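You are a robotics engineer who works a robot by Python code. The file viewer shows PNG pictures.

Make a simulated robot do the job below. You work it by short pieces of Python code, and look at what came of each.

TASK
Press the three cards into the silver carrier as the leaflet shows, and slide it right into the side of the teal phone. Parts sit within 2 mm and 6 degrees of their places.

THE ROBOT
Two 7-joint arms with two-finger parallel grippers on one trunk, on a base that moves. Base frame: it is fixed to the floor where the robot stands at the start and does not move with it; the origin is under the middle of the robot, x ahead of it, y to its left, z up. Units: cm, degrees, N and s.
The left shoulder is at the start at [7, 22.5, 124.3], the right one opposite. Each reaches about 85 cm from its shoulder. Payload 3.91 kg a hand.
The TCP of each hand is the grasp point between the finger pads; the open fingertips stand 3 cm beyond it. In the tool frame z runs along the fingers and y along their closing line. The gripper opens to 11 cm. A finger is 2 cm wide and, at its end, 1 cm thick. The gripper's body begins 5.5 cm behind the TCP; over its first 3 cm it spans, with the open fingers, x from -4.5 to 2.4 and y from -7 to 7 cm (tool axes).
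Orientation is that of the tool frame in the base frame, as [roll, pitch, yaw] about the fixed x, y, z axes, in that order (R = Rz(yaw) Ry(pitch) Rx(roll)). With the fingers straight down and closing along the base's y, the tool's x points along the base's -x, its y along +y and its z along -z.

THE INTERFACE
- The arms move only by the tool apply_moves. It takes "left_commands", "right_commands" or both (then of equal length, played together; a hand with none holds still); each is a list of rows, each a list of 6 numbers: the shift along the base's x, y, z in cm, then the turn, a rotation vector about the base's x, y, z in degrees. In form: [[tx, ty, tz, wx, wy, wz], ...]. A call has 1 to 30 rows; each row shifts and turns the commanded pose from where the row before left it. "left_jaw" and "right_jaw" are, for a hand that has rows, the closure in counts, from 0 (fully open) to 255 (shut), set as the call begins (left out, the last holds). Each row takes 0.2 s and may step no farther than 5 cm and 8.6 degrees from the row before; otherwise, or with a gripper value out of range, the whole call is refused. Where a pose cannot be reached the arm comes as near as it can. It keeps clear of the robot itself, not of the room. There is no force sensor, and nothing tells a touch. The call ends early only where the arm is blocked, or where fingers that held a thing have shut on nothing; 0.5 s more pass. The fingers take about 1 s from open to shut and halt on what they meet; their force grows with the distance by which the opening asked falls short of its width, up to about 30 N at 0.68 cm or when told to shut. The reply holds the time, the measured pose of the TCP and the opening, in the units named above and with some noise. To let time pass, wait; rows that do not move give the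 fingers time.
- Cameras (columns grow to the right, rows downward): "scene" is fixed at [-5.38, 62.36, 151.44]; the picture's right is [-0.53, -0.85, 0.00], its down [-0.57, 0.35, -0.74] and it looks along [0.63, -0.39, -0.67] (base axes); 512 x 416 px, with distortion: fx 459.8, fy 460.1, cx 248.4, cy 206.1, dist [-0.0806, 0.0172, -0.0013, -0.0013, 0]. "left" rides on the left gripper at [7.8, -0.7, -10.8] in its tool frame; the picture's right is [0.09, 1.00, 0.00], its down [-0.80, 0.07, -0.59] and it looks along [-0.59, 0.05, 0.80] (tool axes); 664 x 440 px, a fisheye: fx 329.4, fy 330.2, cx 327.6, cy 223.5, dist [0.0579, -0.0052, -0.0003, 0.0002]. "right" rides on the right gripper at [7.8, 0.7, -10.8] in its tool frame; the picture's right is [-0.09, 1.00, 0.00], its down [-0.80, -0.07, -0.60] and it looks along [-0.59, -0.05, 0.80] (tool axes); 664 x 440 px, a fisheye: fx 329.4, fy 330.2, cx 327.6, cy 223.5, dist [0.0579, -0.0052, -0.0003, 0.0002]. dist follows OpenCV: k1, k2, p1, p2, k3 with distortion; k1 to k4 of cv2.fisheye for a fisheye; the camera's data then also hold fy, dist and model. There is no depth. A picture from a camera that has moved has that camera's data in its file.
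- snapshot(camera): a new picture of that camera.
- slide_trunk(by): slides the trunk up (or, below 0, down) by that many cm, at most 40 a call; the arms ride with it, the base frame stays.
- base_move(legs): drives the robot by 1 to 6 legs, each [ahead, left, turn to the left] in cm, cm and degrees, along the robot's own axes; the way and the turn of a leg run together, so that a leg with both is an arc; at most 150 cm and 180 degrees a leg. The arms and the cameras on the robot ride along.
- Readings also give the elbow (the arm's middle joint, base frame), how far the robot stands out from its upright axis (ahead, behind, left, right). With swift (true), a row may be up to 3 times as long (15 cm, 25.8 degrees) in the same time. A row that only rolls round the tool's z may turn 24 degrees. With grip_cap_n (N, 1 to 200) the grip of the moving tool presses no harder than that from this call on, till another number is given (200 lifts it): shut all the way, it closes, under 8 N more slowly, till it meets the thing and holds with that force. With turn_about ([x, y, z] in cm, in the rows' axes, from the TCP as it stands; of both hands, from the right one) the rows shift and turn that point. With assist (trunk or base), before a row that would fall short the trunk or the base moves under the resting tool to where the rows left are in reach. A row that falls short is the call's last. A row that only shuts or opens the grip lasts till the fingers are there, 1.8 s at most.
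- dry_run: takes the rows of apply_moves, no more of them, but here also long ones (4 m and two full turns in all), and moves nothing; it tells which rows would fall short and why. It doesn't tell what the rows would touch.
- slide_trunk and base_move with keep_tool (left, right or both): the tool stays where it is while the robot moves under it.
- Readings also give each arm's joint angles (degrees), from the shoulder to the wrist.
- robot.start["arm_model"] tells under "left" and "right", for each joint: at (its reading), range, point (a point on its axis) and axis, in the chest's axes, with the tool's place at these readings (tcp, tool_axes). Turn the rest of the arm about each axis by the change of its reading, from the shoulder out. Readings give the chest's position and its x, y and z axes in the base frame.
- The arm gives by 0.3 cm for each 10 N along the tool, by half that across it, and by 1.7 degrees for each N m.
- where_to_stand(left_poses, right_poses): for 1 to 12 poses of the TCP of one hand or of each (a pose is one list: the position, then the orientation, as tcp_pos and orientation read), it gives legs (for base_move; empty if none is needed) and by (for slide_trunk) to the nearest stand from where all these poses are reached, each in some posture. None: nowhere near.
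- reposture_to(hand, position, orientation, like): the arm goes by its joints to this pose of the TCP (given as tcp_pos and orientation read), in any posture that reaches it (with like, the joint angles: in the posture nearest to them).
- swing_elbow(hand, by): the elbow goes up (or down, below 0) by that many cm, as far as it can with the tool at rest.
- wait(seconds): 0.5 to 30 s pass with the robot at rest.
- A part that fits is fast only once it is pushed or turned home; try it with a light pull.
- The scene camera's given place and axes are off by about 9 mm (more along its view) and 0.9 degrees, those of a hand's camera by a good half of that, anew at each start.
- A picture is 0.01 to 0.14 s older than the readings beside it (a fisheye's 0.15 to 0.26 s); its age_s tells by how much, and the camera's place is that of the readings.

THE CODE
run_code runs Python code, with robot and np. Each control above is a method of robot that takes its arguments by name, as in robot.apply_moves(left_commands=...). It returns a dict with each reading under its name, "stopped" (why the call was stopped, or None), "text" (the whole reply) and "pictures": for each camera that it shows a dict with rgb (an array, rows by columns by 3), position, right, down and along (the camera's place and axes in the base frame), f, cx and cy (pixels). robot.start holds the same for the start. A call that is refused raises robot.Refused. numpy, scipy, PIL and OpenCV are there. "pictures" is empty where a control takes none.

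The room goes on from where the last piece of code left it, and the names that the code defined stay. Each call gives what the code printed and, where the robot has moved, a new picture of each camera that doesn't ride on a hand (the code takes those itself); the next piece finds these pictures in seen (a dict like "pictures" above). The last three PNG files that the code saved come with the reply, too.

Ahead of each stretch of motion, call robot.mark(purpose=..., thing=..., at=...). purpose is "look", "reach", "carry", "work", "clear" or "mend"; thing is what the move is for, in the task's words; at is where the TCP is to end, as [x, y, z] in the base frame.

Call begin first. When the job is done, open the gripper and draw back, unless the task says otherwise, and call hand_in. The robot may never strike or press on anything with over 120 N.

Request:
begin()

```text
The code runs in /workdir/runs/start0.
time: 0.0
left_tcp_pos: [35.06, 52.26, 117.51]
left_orientation: [-179.9, -0.1, -180.0]
left_opening: 10.99
left_joint angles: [7.5, 138.3, -16.9, 101.0, -72.6, 45.5, 97.6]
left_elbow: [5.92, 43.0, 146.26]
right_tcp_pos: [30.77, 1.81, 104.81]
right_orientation: [-179.9, -0.1, -179.9]
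right_opening: 10.97
right_joint angles: [108.3, 12.1, -90.2, 121.1, -83.7, 17.0, -160.1]
right_elbow: [35.26, -26.87, 133.57]
trunk travel left (down, up): [-73.8, 20.2]
robot x, y, heading: [0.24, 0.01, -0.3]
stands out: [42.9, 26.5, 59.3, 32.7]
chest position: [0.32, 0.18, 124.32]
chest axes: [[1.0, 0.0, -0.003], [0.0, 1.0, -0.002], [0.003, 0.002, 1.0]]
at 0 s; pictures: scene
```

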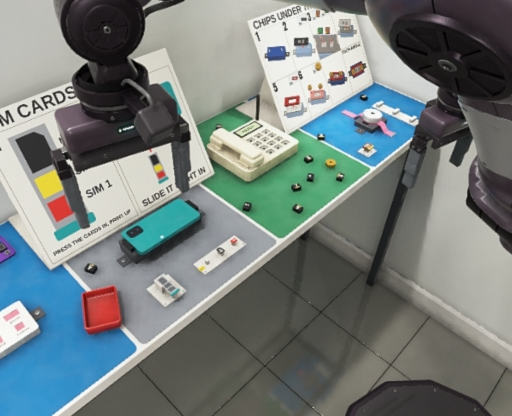

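```python
from PIL import Image
import cv2
print(robot.start.keys())
for k,v in robot.start.items():
    if k not in('pictures','text'): print(k,v)
def save(p,name,scale=1,crop=None):
    a=p['rgb'] if isinstance(p,dict) else p
    if crop: a=a[crop[1]:crop[3],crop[0]:crop[2]]
    im=Image.fromarray(np.asarray(a,dtype=np.uint8))
    if scale!=1: im=im.resize((int(im.width*scale),int(im.height*scale)),Image.LANCZOS)
    im.save(name)
S=robot.snapshot(camera='scene'); L=robot.snapshot(camera='left'); Rr=robot.snapshot(camera='right')
print(L['text'])
s0=S['pictures']['scene']; l0=L['pictures']['left']; r0=Rr['pictures']['right']
print({k:v for k,v in l0.items() if k!='rgb'})
save(s0,'s.png',2.5); save(l0,'l.png',2); save(r0,'r.png',2)
```

```text
dict_keys(['stopped', 'text', 'time', 'left_tcp_pos', 'left_orientation', 'left_opening', 'left_joint angles', 'left_elbow', 'right_tcp_pos', 'right_orientation', 'right_opening', 'right_joint angles', 'right_elbow', 'trunk travel left (down, up)', 'robot x, y, heading', 'stands out', 'chest position', 'chest axes', 'pictures', 'arm_model'])
stopped None
time 0.0
left_tcp_pos [35.06, 52.26, 117.51]
left_orientation [-179.9, -0.1, -180.0]
left_opening 10.99
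left_joint angles [7.5, 138.3, -16.9, 101.0, -72.6, 45.5, 97.6]
left_elbow [5.92, 43.0, 146.26]
right_tcp_pos [30.77, 1.81, 104.81]
right_orientation [-179.9, -0.1, -179.9]
right_opening 10.97
right_joint angles [108.3, 12.1, -90.2, 121.1, -83.7, 17.0, -160.1]
right_elbow [35.26, -26.87, 133.57]
trunk travel left (down, up) [-73.8, 20.2]
robot x, y, heading [0.24, 0.01, -0.3]
stands out [42.9, 26.5, 59.3, 32.7]
chest position [0.32, 0.18, 124.32]
chest axes [[1.0, 0.0, -0.003], [0.0, 1.0, -0.002], [0.003, 0.002, 1.0]]
arm_model {'left': {'at': [7.46, 138.32, -16.85, 101.02, -72.64, 45.52, 97.58], 'range': [[-66.0, 170.0], [-23.0, 147.0], [-147.0, 147.0], [2.0, 144.0], [-84.0, 84.0], [-115.0, 115.0], [-172.0, 172.0]], 'point': [[6.62, 15.25, 0.07], [6.62, 22.25, 0.08], [5.73, 28.23, 6.76], [5.59, 42.59, 22.2], [33.56, 46.42, 17.81], [34.29, 51.74, 12.58], [34.32, 51.76, 7.08]], 'axis': [[0.0, -1.0, -0.002], [0.9911, -0.0003, 0.1328], [0.0992, -0.6635, -0.7415], [-0.2029, 0.7161, -0.6679], [-0.0889, -0.6927, -0.7157], [-0.9913, 0.1318, -0.0044], [-0.0048, -0.0026, 1.0]], 'slides': [False, False, False, False, False, False, False], 'tcp': [34.39, 51.79, -6.42], 'tool_axes': [[-1.0, 0.0, -0.0048], [-0.0001, 1.0, 0.0026], [0.0048, 0.0026, -1.0]]}, 'right': {'at': [108.29, 12.07, -90.19, 121.07, -83.68, 17.03, -160.08], 'range': [[-66.0, 170.0], [-23.0, 147.0], [-147.0, 147.0], [2.0, 144.0], [-84.0, 84.0], [-115.0, 115.0], [-172.0, 172.0]], 'point': [[6.62, -15.75, 0.01], [6.62, -22.75, -0.01], [14.97, -24.63, 2.78], [34.85, -27.08, 9.4], [27.87, 0.52, 7.04], [29.97, 1.29, -0.12], [30.0, 1.31, -5.62]], 'axis': [[0.0, -1.0, -0.002], [0.3166, 0.0019, -0.9485], [0.9276, -0.2097, 0.3092], [-0.316, 0.0014, 0.9488], [0.8974, 0.3249, 0.2984], [-0.3408, 0.9401, 0.0011], [0.0051, 0.003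, -1.0]], 'slides': [False, False, False, False, False, False, False], 'tcp': [30.07, 1.35, -19.12], 'tool_axes': [[-1.0, 0.0, -0.0051], [0.0, 1.0, 0.003], [0.0051, 0.003, -1.0]]}}
taken
{'position': array([ 27.49,  51.58, 128.19]), 'right': array([-8.790e-02,  9.961e-01, -9.000e-04]), 'down': array([0.8015, 0.0714, 0.5937]), 'along': array([ 0.5915,  0.0514, -0.8047]), 'f': 329.4, 'cx': 327.6, 'cy': 223.5, 'fy': 330.2, 'dist': array([ 0.0579, -0.0052, -0.0003,  0.0002]), 'model': 'fisheye', 'age_s': 0.234}
at 0 s; pictures: s.png, l.png, r.png
```

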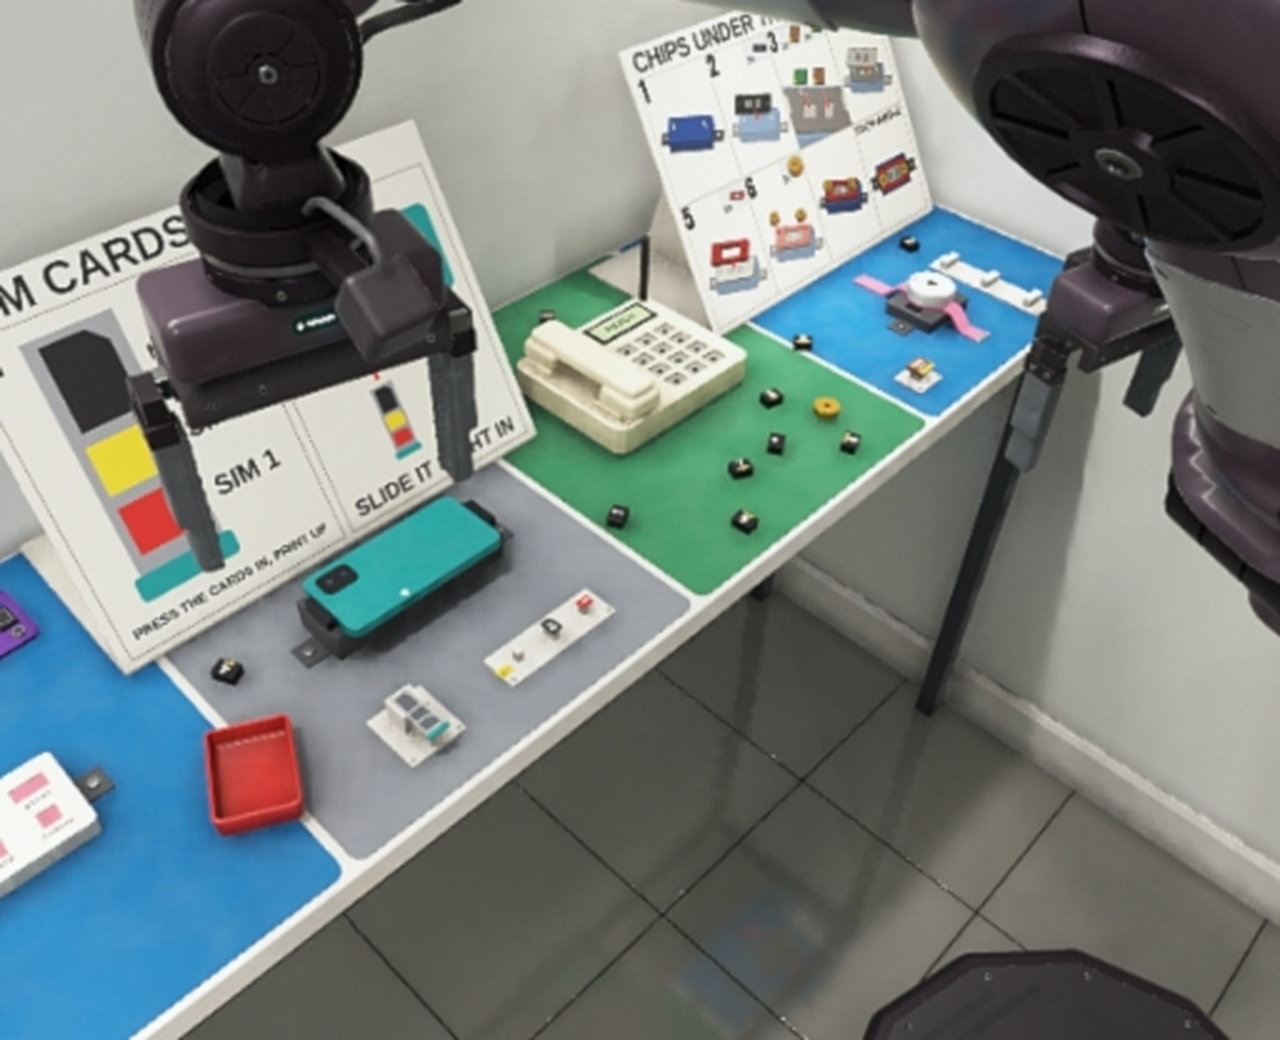

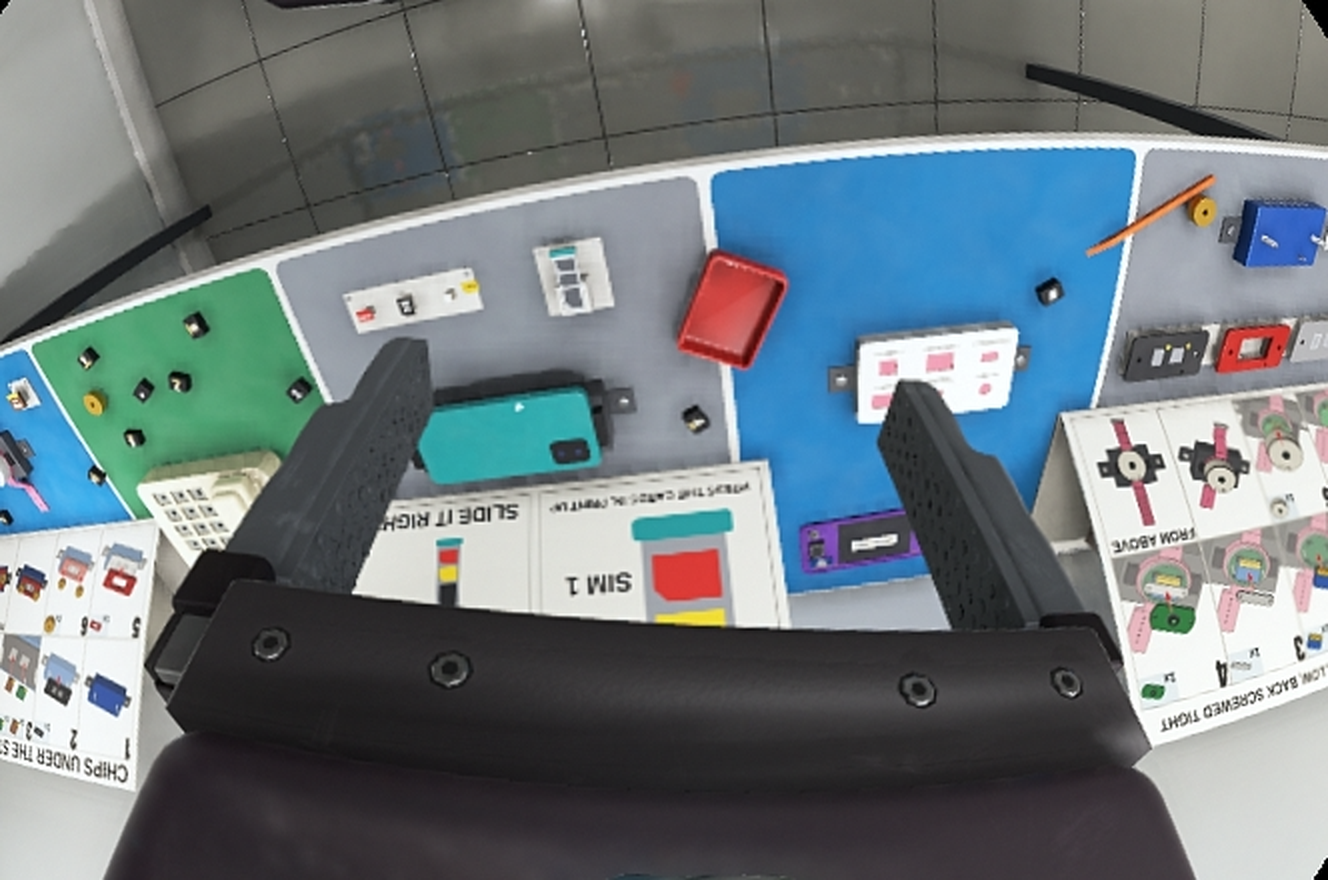

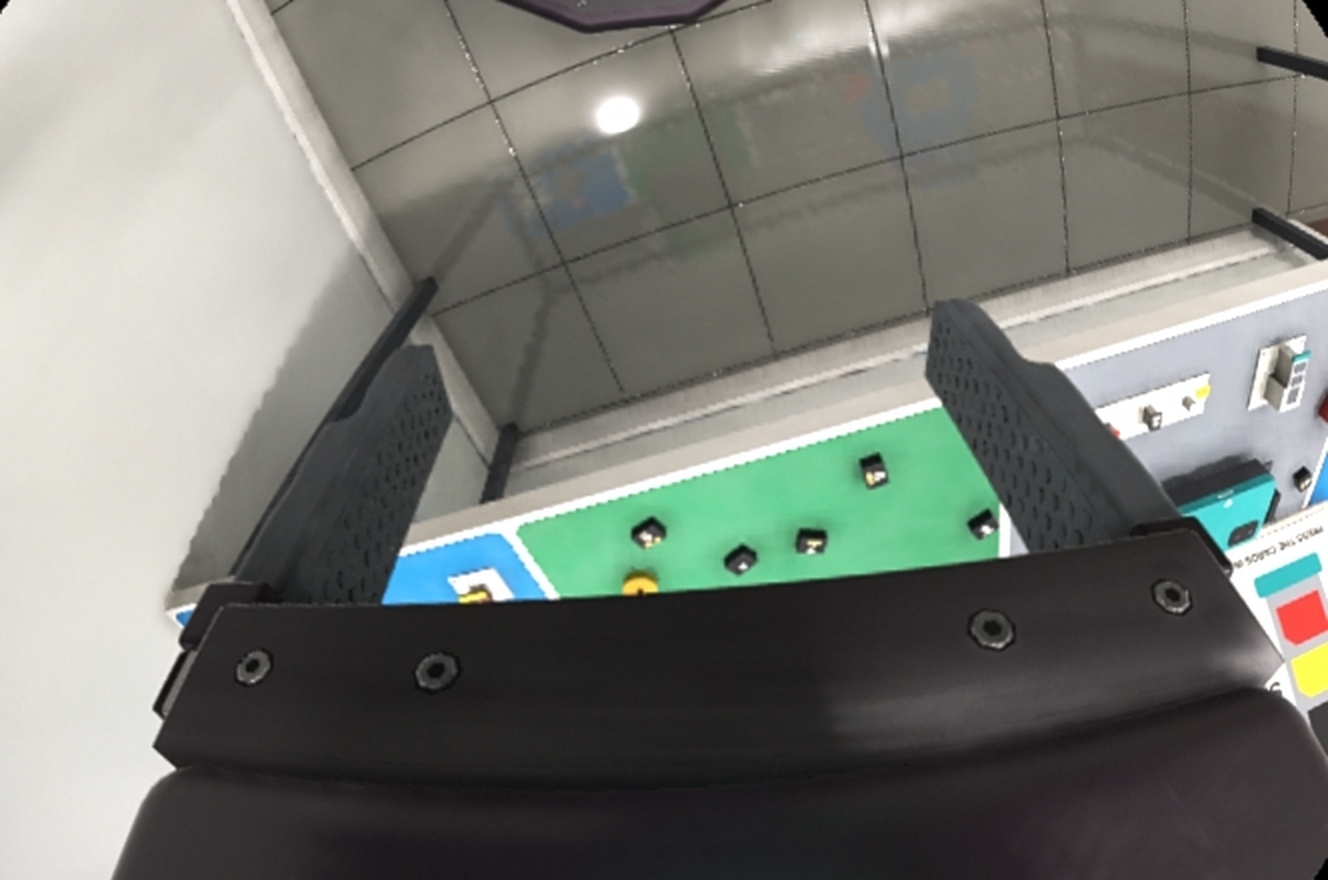

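```python
from scipy.spatial.transform import Rotation as Rot
from scipy.optimize import least_squares
def Kof(p): return np.array([[p['f'],0,p['cx']],[0,p.get('fy',p['f']),p['cy']],[0,0,1.]])
def Rof(p): return np.stack([p['right'],p['down'],p['along']],1).astype(float)
def rays(p,uv):
    uv=np.asarray(uv,float).reshape(-1,1,2)
    if p.get('model')=='fisheye': n=cv2.fisheye.undistortPoints(uv,Kof(p),np.asarray(p['dist'],float))
    else: n=cv2.undistortPoints(uv,Kof(p),np.asarray(p['dist'],float))
    n=n.reshape(-1,2); d=np.c_[n,np.ones(len(n))]@Rof(p).T
    return d/np.linalg.norm(d,axis=1,keepdims=True)
def proj(p,P):
    P=np.asarray(P,float).reshape(-1,3); c=(P-p['position'])@Rof(p)
    if p.get('model')=='fisheye':
        r=np.hypot(c[:,0],c[:,1]); th=np.arctan2(r,c[:,2]); k=p['dist']
        td=th*(1+k[0]*th**2+k[1]*th**4+k[2]*th**6+k[3]*th**8); s=td/np.maximum(r,1e-9)
        return np.c_[p['f']*c[:,0]*s+p['cx'],p['fy']*c[:,1]*s+p['cy']]
    uv,_=cv2.projectPoints(c,np.zeros(3),np.zeros(3),Kof(p),np.asarray(p['dist'],float)); return uv.reshape(-1,2)
def onz(p,uv,z):
    d=rays(p,uv); t=(z-p['position'][2])/d[:,2]; return p['position']+d*t[:,None]
def tri(obs):
    A=np.zeros((3,3));b=np.zeros(3)
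    for p,uv in obs:
        d=rays(p,uv)[0]; M=np.eye(3)-np.outer(d,d); A+=M; b+=M@p['position']
    X=np.linalg.solve(A,b)
    return X,[np.round(proj(p,X)[0]-uv,1) for p,uv in obs]
np.set_printoptions(precision=2,suppress=True,linewidth=150)
print({k:v for k,v in s0.items() if k!='rgb'})
def up(x,y,s): return ((x+.5)/s-.5,(y+.5)/s-.5)
print('yellow',tri([(s0,up(505,671,2.5)),(l0,up(470,287,2)),(r0,up(1203,391,2))]))
print('black',tri([(s0,up(551,627,2.5)),(l0,up(405,304,2)),(r0,up(1155,418,2))]))
print('red',tri([(s0,up(584,602,2.5)),(l0,up(364,314,2))]))
print('teal',tri([(s0,up(437,731,2.5)),(l0,up(563,252,2)),(r0,up(1301,357,2))]))
print('arrow',tri([(s0,up(405,592,2.5)),(l0,up(519,406,2)),(r0,up(1228,502,2))]))
save(s0,'s.png',6,(90,170,270,330)); save(l0,'l.png',6,(150,100,350,260)); save(r0,'r.png',6,(530,150,664,380))
```

```text
{'position': array([ -5.38,  62.36, 151.44]), 'right': array([-0.53, -0.85,  0.  ]), 'down': array([-0.57,  0.35, -0.74]), 'along': array([ 0.63, -0.39, -0.67]), 'f': 459.8, 'cx': 248.4, 'cy': 206.1, 'fy': 460.1, 'dist': array([-0.08,  0.02, -0.  , -0.  ,  0.  ]), 'model': 'radial', 'age_s': 0.075}
yellow (array([46.57, 39.81, 83.79]), [array([3.7, 4.9]), array([ 1.6, -1.2]), array([0.8, 9.3])])
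black (array([47.87, 35.  , 84.73]), [array([3.9, 4.9]), array([ 1.8, -0.4]), array([1. , 9.1])])
red (array([46.72, 33.4 , 89.13]), [array([ 0.3, -0.3]), array([ 0.6, -0.1])])
teal (array([42.78, 46.96, 85.65]), [array([4.4, 4.8]), array([ 2.5, -1.4]), array([0.6, 9.2])])
arrow (array([54.64, 43.98, 87.27]), [array([3.8, 5.9]), array([1.9, 0.1]), array([0.6, 8.7])])
at 0 s; pictures: s.png, l.png, r.png
```

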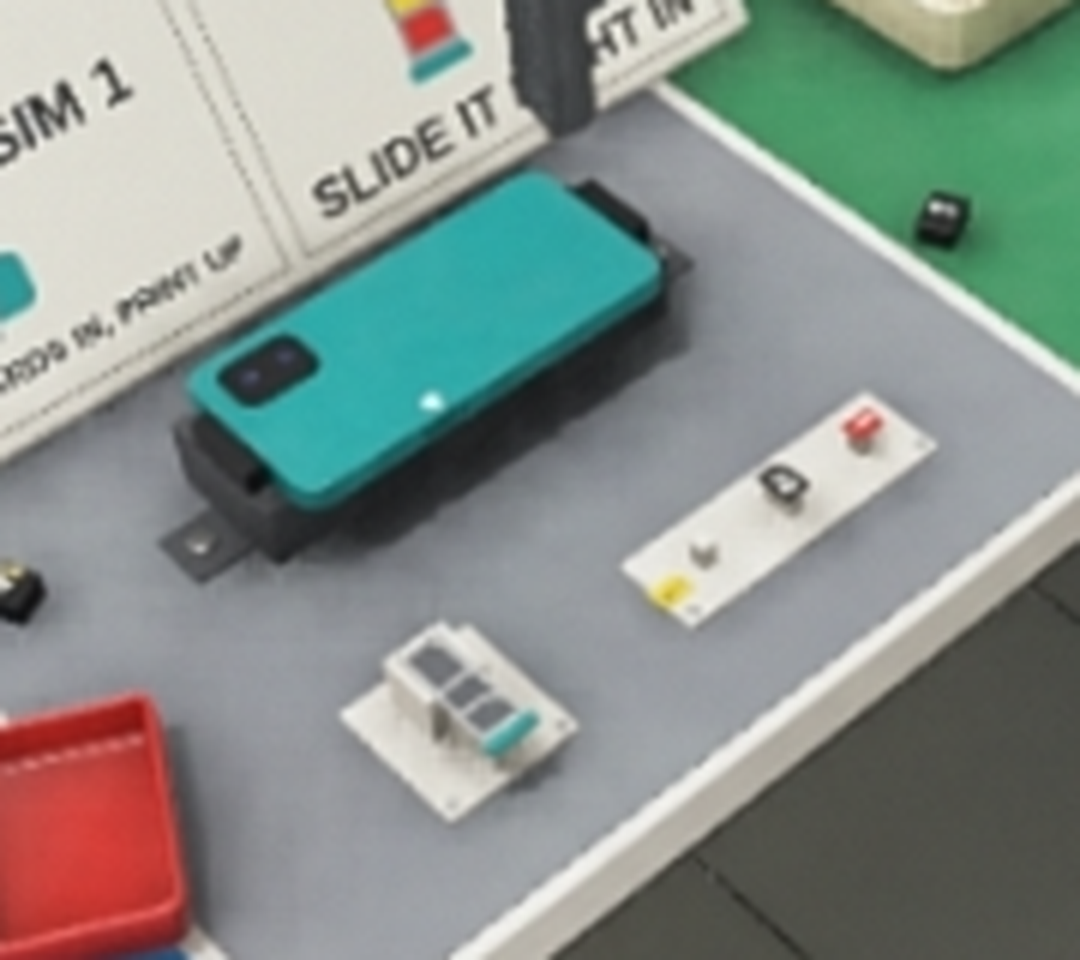

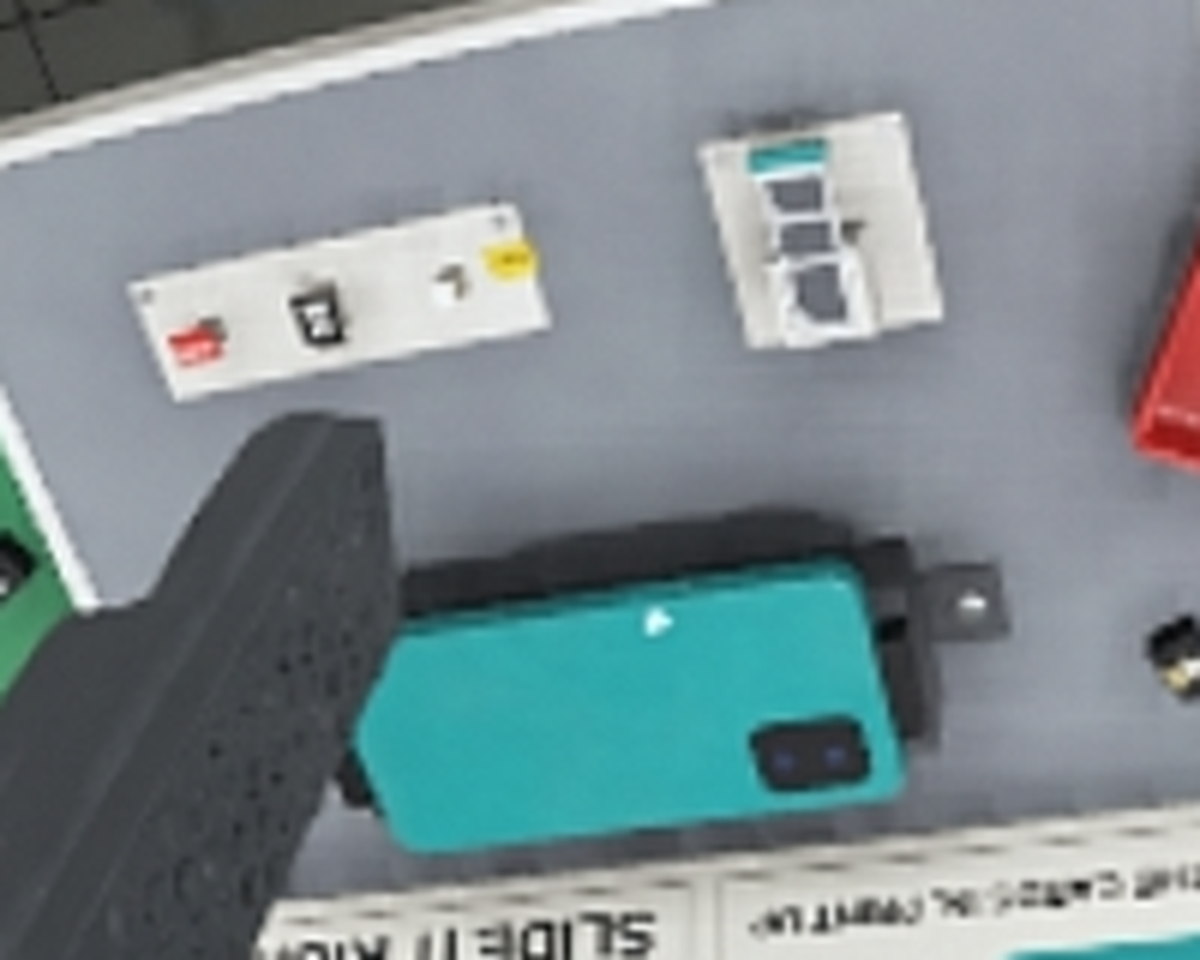

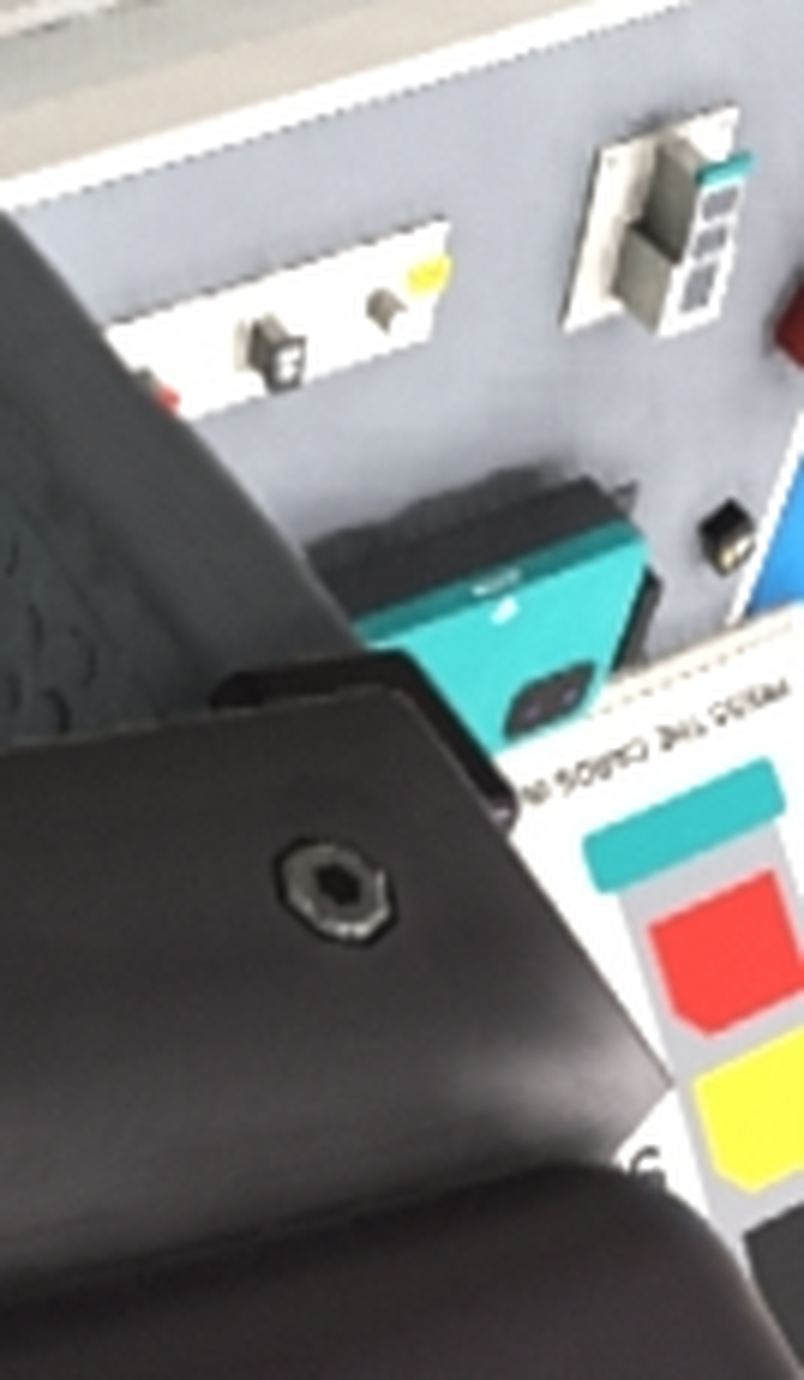

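```python
import time
print(L.keys())
def avg(cam,n=8):
    ps=[];rs=[]
    for i in range(n):
        r=robot.snapshot(camera=cam); ps.append(r['pictures'][cam]); rs.append(r)
    p=dict(ps[0]); p['rgb']=np.mean([q['rgb'].astype(np.float32) for q in ps],0)
    for k in('position','right','down','along'): p[k]=np.mean([q[k] for q in ps],0)
    p['sd']=np.std([q['position'] for q in ps],0); p['sda']=np.std([q['along'] for q in ps],0)
    p['noise']=np.std([q['rgb'].astype(np.float32) for q in ps],0).mean()
    return p
t=time.time()
l0=avg('left'); s0=avg('scene'); r0=avg('right')
print(time.time()-t)
np.set_printoptions(precision=3)
for p in(l0,s0,r0): print(p['position'],p['sd'],p['sda'],p['noise'])
def cr(x,y,s,o): return ((x+.5)/s-.5+o[0],(y+.5)/s-.5+o[1])
o=(150,100)
for z in (84,85,86):
    P=onz(l0,[cr(127,284,6,o),cr(514,201,6,o),cr(551,326,6,o),cr(176,402,6,o)],z); print(P, np.degrees(np.arctan2(*(P[1]-P[0])[[1,0]])))
save(s0,'s.png',4,(0,30,240,280)); save(l0,'l.png',6,(170,215,410,320))
```

```text
dict_keys(['stopped', 'text', 'taken', 'pictures'])
6.340177536010742
[ 27.49  51.58 128.19] [0. 0. 0.] [0. 0. 0.] 5.6401706
[ -5.38  62.36 151.44] [0. 0. 0.] [0. 0. 0.] 0.69092125
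[ 22.98   2.38 115.88] [0. 0. 0.] [0. 0. 0.] 3.0166888
[[47.656 29.28  84.   ]
 [45.089 39.754 84.   ]
 [48.358 40.544 84.   ]
 [51.002 30.17  84.   ]] 103.77390413165301
[[47.2   29.784 85.   ]
 [44.69  40.021 85.   ]
 [47.886 40.794 85.   ]
 [50.47  30.655 85.   ]] 103.77390413165305
[[46.744 30.289 86.   ]
 [44.292 40.289 86.   ]
 [47.414 41.043 86.   ]
 [49.938 31.139 86.   ]] 103.77390413165301
at 0 s; pictures: s.png, l.png
```

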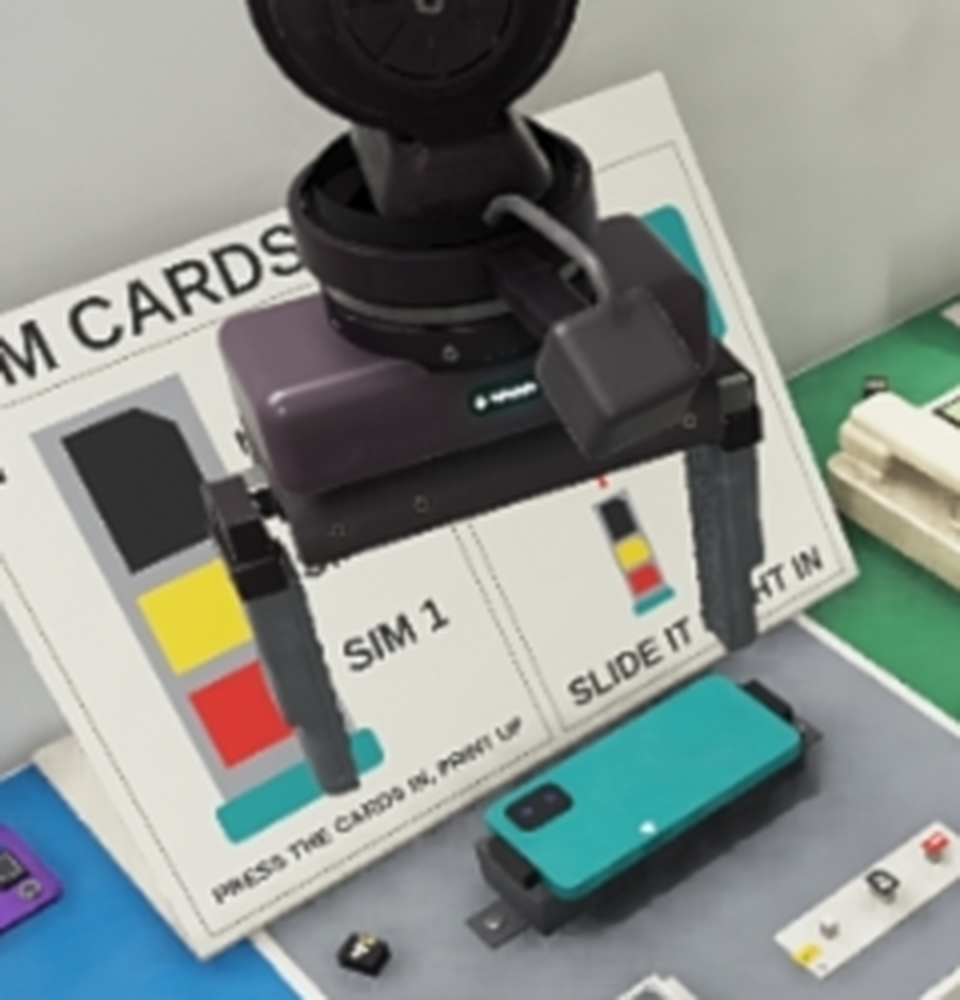

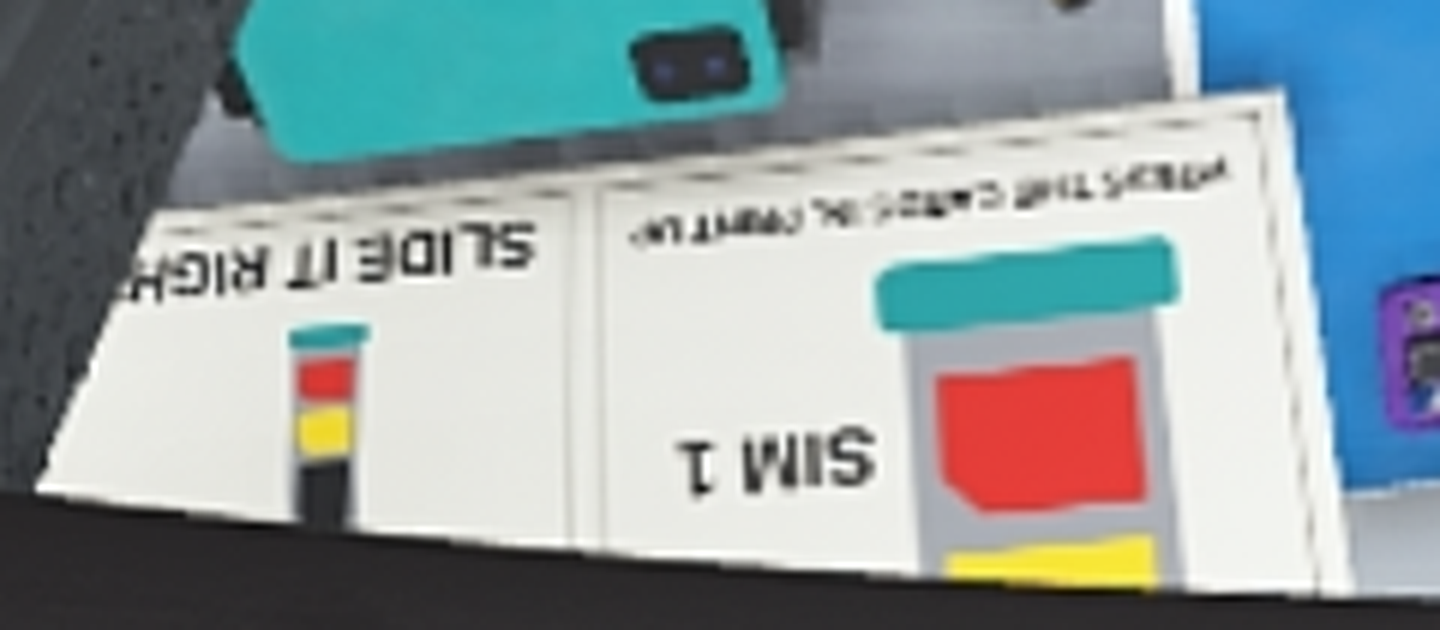

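```python
def Rtool(yaw,tilt=0,roll=0):
    # fingers down, closing along base y at yaw 0; tilt>0 leans the fingers to point forward
    R0=np.diag([-1.,1,-1])
    return Rot.from_euler('z',yaw,degrees=True).as_matrix()@Rot.from_euler('x',roll,degrees=True).as_matrix()@Rot.from_euler('y',-tilt,degrees=True).as_matrix()@R0
def Rrpy(o): return Rot.from_euler('xyz',o,degrees=True).as_matrix()
cmd={'p':np.array(robot.start['left_tcp_pos']),'R':Rrpy(robot.start['left_orientation'])}
def rows_to(p0,R0,p1,R1,step=3.0,astep=6.0,nmin=1,ease=True):
    d=np.asarray(p1,float)-p0; w=Rot.from_matrix(R1@R0.T).as_rotvec(degrees=True)
    k=1.5 if ease else 1
    n=max(nmin,int(np.ceil(k*np.linalg.norm(d)/step)),int(np.ceil(k*np.linalg.norm(w)/astep)))
    t=np.linspace(0,1,n+1); s=np.diff(3*t**2-2*t**3 if ease else t)
    return [list(map(float,np.r_[d*a,w*a])) for a in s]
def dry(poses):
    p,R=cmd['p'],cmd['R']; rows=[]
    for p1,R1 in poses:
        rows+=rows_to(p,R,p1,R1,1000,1000); p,R=np.array(p1,float),R1
    print(robot.dry_run(left_commands=rows)['text'])
dry([((42,45,100),Rtool(14)),((48,31,89),Rtool(14)),((44,47,90),Rtool(14)),((54,44,90),Rtool(14)),((46,40,87),Rtool(14))])
dry([((46,40,92),Rtool(14)),((46,40,92),Rtool(-76)),((46,40,92),Rtool(-166))])
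dry([((46,40,92),Rtool(14)),((46,40,92),Rtool(104)),((46,40,92),Rtool(194))])
save(l0,'a.png',8,(150,150,250,260)); save(l0,'b.png',8,(420,175,520,285)); save(l0,'c.png',12,(165,120,255,175))
```

```text
every row is in reach
every row is in reach
left hand would fall short: row 2, 3 (row 2: joint 1, 7 at its end (1 is at the shoulder); short by 0.2 cm and 51.0 degrees; another posture of the arm reaches the last pose; with assist the robot looks for a place from which the rows are in reach)
at 0 s; pictures: scene, a.png, b.png, c.png
```

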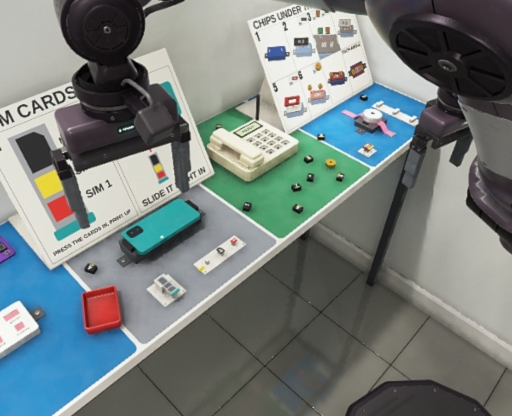

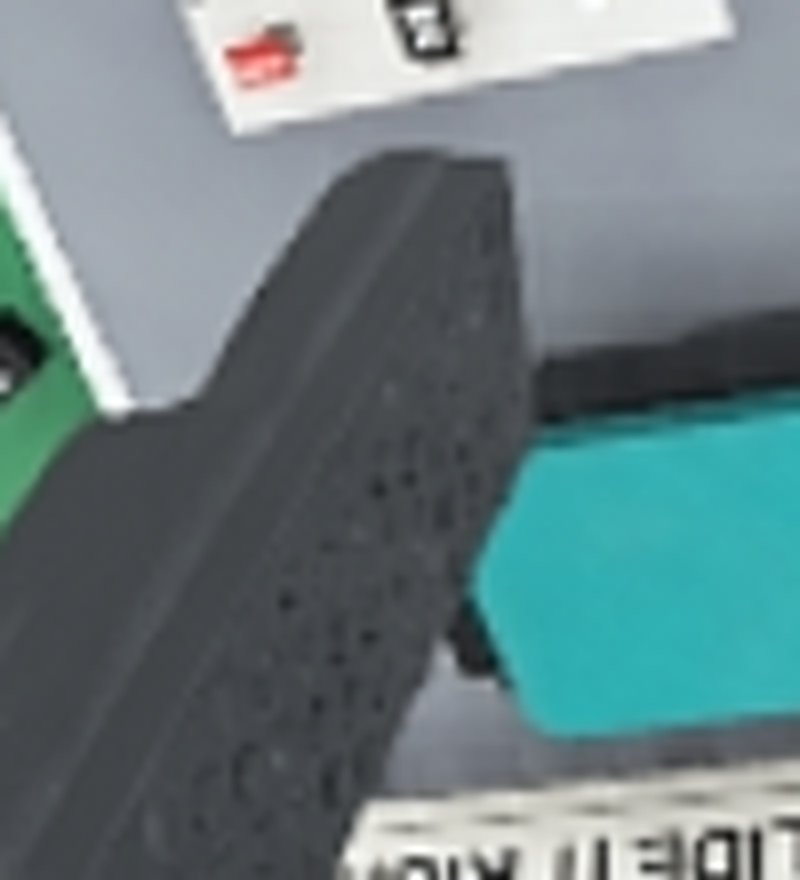

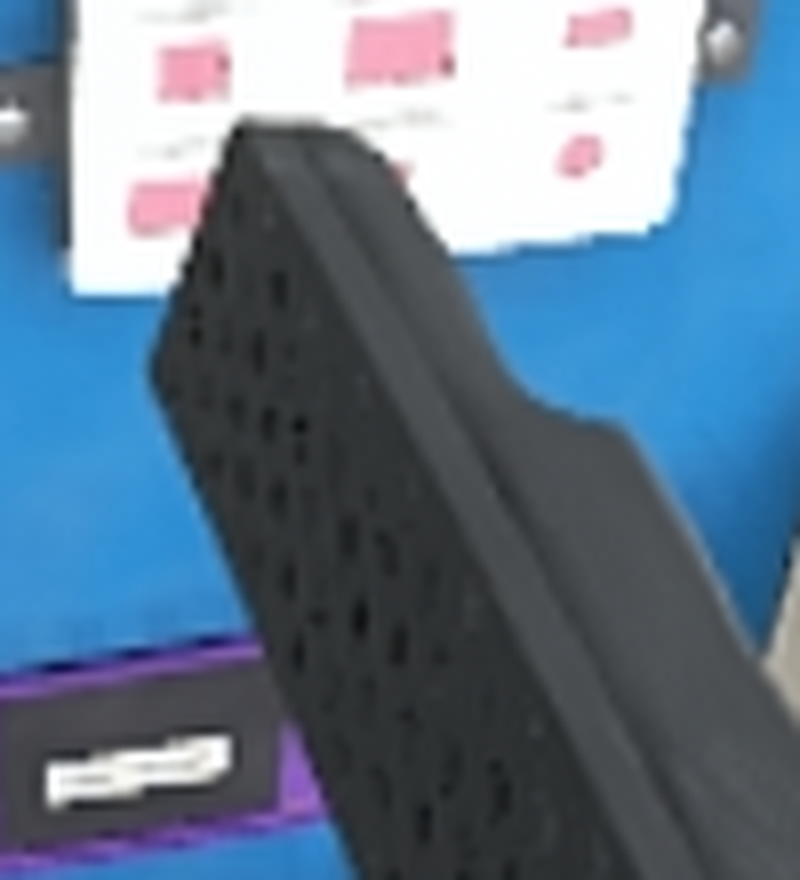

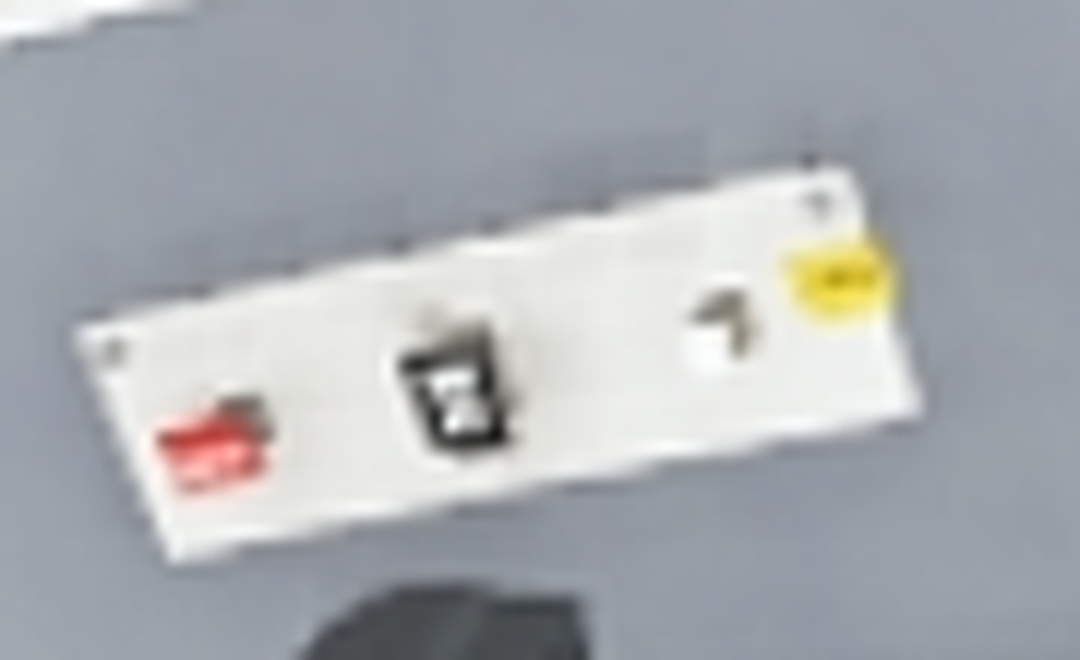

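```python
last={'r':robot.start}
def show(r):
    print('t',r['time'],'stop',r['stopped'],'tcp',r['left_tcp_pos'],r['left_orientation'],'open',r['left_opening'],'| cmd',cmd['p'],'J',r['left_joint angles'],'chest',r['chest position'],r['robot x, y, heading'])
def play(rows,jaw=None,**kw):
    a=dict(left_commands=rows,**kw)
    if jaw is not None: a['left_jaw']=int(round(jaw))
    r=robot.apply_moves(**a)
    for w in rows:
        cmd['p']=cmd['p']+np.array(w[:3]); cmd['R']=Rot.from_rotvec(w[3:],degrees=True).as_matrix()@cmd['R']
    last['r']=r; show(r); return r
def go(p,R=None,jaw=None,step=3.0,astep=6.0,nmin=1,**kw):
    R=cmd['R'] if R is None else R
    return play(rows_to(cmd['p'],cmd['R'],p,R,step,astep,nmin),jaw,**kw)
V=[]
def view(n=8):
    p=avg('left',n); r=last['r']
    p['tcp']=np.array(r['left_tcp_pos']); p['Rt']=Rrpy(r['left_orientation']); p['open']=r['left_opening']; p['cp']=cmd['p'].copy(); p['cR']=cmd['R'].copy(); p['r']={k:v for k,v in r.items() if k!='pictures'}
    V.append(p); print('view',len(V)-1,'cam in tool',(p['position']-p['tcp'])@p['Rt']); return p
v=view()
robot.mark(purpose='reach',thing='the cards',at=[43.5,45,98])
r=go((43.5,45,98),Rtool(14),jaw=130)
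print(r['text']); print(r['pictures'].keys())
v=view(); save(v,'l.png',2)
s1=avg('scene'); save(s1,'s.png',3)
```

```text
view 0 cam in tool [  7.589  -0.699 -10.666]
t 3.6 stop None tcp [43.53, 44.77, 98.01] [-179.8, 0.0, -166.1] open 5.39 | cmd [43.5 45.  98. ] J [-29.7, 124.4, 5.6, 102.4, -55.5, 22.8, 134.6] chest [0.37, 0.16, 124.35] [0.24, 0.01, -0.3]
time: 3.6
left_tcp_pos: [43.53, 44.77, 98.01]
left_orientation: [-179.8, 0.0, -166.1]
left_opening: 5.39
left_joint angles: [-29.7, 124.4, 5.6, 102.4, -55.5, 22.8, 134.6]
left_elbow: [17.46, 47.38, 138.56]
right_tcp_pos: [30.75, 1.83, 104.81]
right_orientation: [-179.9, -0.1, -179.9]
right_opening: 10.97
right_joint angles: [108.3, 11.9, -90.2, 121.1, -83.7, 17.1, -159.9]
right_elbow: [34.99, -26.83, 133.66]
left joints allow a turn about the tool's z of: [320.0, -40.0]
trunk travel left (down, up): [-73.8, 20.2]
robot x, y, heading: [0.24, 0.01, -0.3]
stands out: [48.6, 26.5, 54.8, 32.6]
chest position: [0.37, 0.16, 124.35]
chest axes: [[1.0, 0.0, -0.0035], [0.0, 1.0, -0.0019], [0.0035, 0.0019, 1.0]]
dict_keys([])
view 1 cam in tool [  7.66   -0.769 -10.917]
at 4 s; pictures: scene, l.png, s.png
```

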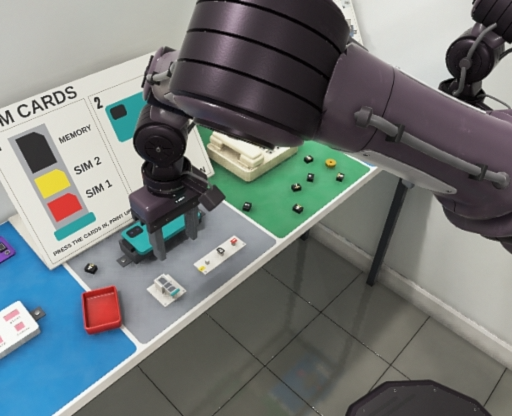

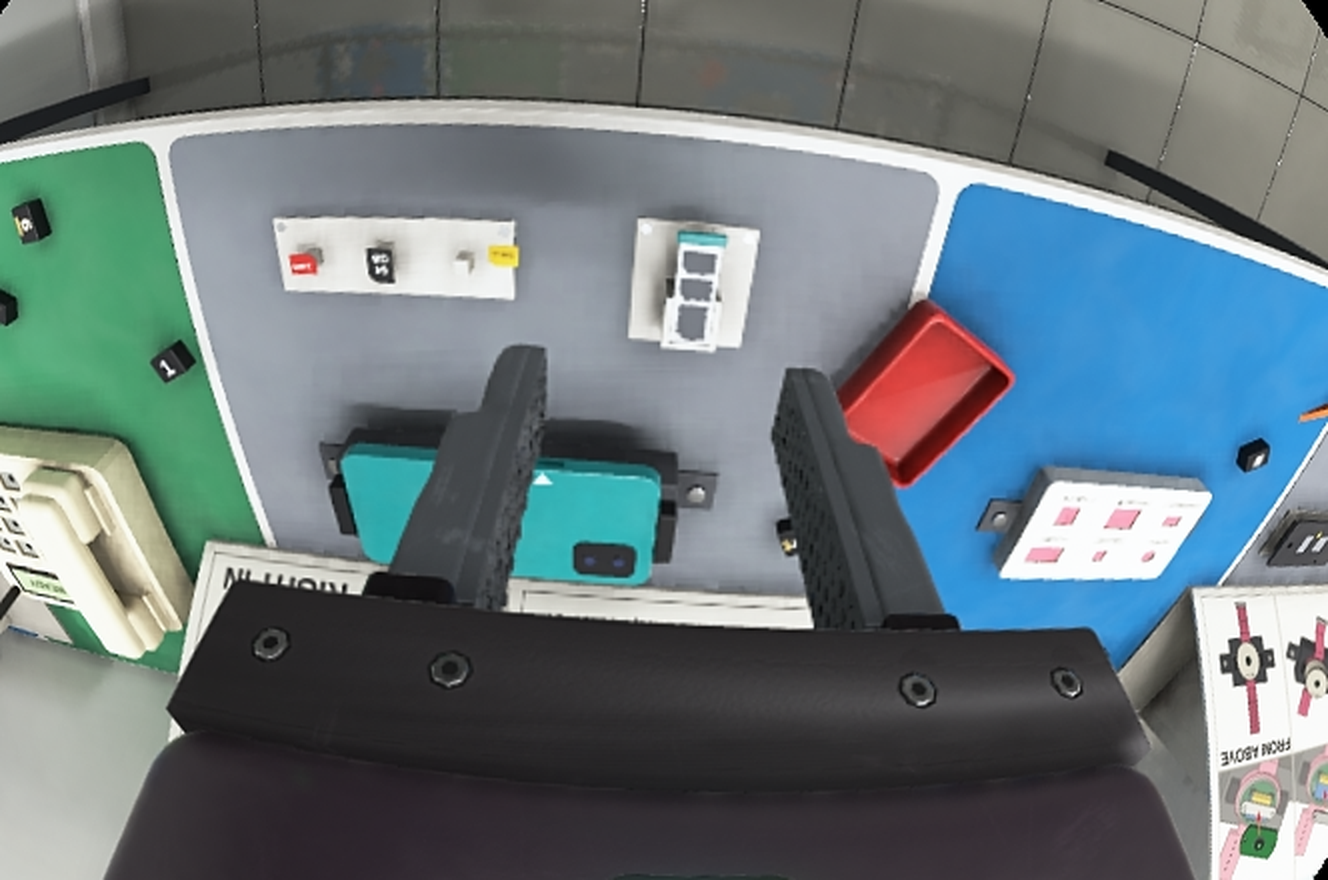

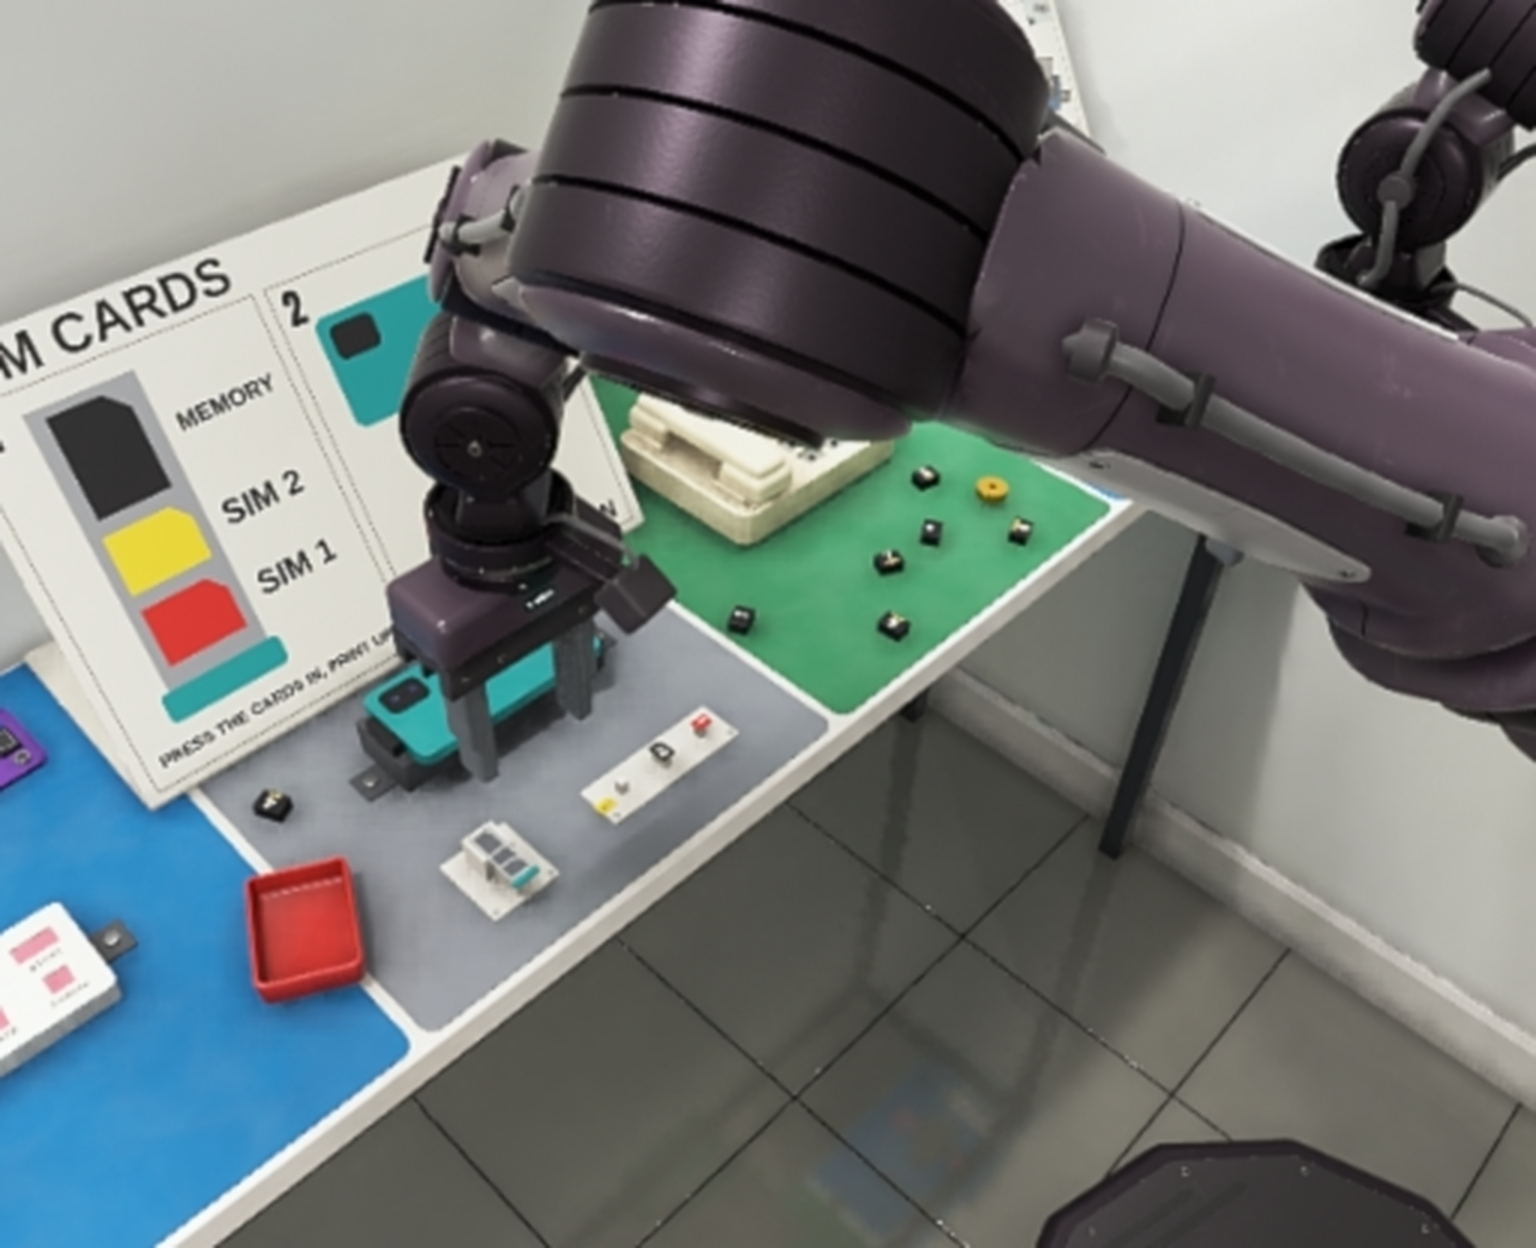

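```python
def zoom(p,name,box,s=10,pts=None,lines=None,gain=1.0,gamma=1.0,grid=True,lo=0):
    a=np.asarray(p['rgb'],np.float32)[box[1]:box[3],box[0]:box[2]]
    a=cv2.resize(a,None,fx=s,fy=s,interpolation=cv2.INTER_CUBIC)
    a=(255*np.clip((a-lo)*gain/255,0,1)**gamma).astype(np.uint8).copy()
    f=lambda q:(int(round(((q[0]-box[0]+.5)*s-.5)*16)),int(round(((q[1]-box[1]+.5)*s-.5)*16)))
    if grid:
        for x in range((box[0]+9)//10*10,box[2],10):
            X=int((x-box[0]+.5)*s); cv2.line(a,(X,0),(X,8),(255,0,255),1); cv2.putText(a,str(x),(X-12,20),0,.4,(255,0,255),1)
        for y in range((box[1]+9)//10*10,box[3],10):
            Y=int((y-box[1]+.5)*s); cv2.line(a,(0,Y),(8,Y),(255,0,255),1); cv2.putText(a,str(y),(10,Y+4),0,.4,(255,0,255),1)
    if pts is not None:
        for q in pts: cv2.circle(a,f(q),3*16,(255,0,0),1,cv2.LINE_AA,4)
    cols=[(0,255,0),(255,0,255),(0,120,255),(255,120,0)]
    for i,ln in enumerate(lines or []):
        cv2.polylines(a,[np.array([f(q) for q in ln],np.int32)],True,cols[i%4],1,cv2.LINE_AA,4)
    Image.fromarray(a).save(name)
zoom(V[1],'a.png',(130,100,270,160),10); zoom(V[1],'b.png',(305,100,390,185),12); zoom(V[1],'c.png',(230,165,370,300),8)
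for p in V: print(p['Rt'].T@Rof(p))
```

```text
[[ 0.088 -0.8   -0.593]
 [ 0.996  0.07   0.053]
 [-0.001 -0.595  0.804]]
[[ 0.088 -0.801 -0.592]
 [ 0.996  0.071  0.052]
 [ 0.    -0.595  0.804]]
at 4 s; pictures: a.png, b.png, c.png
```

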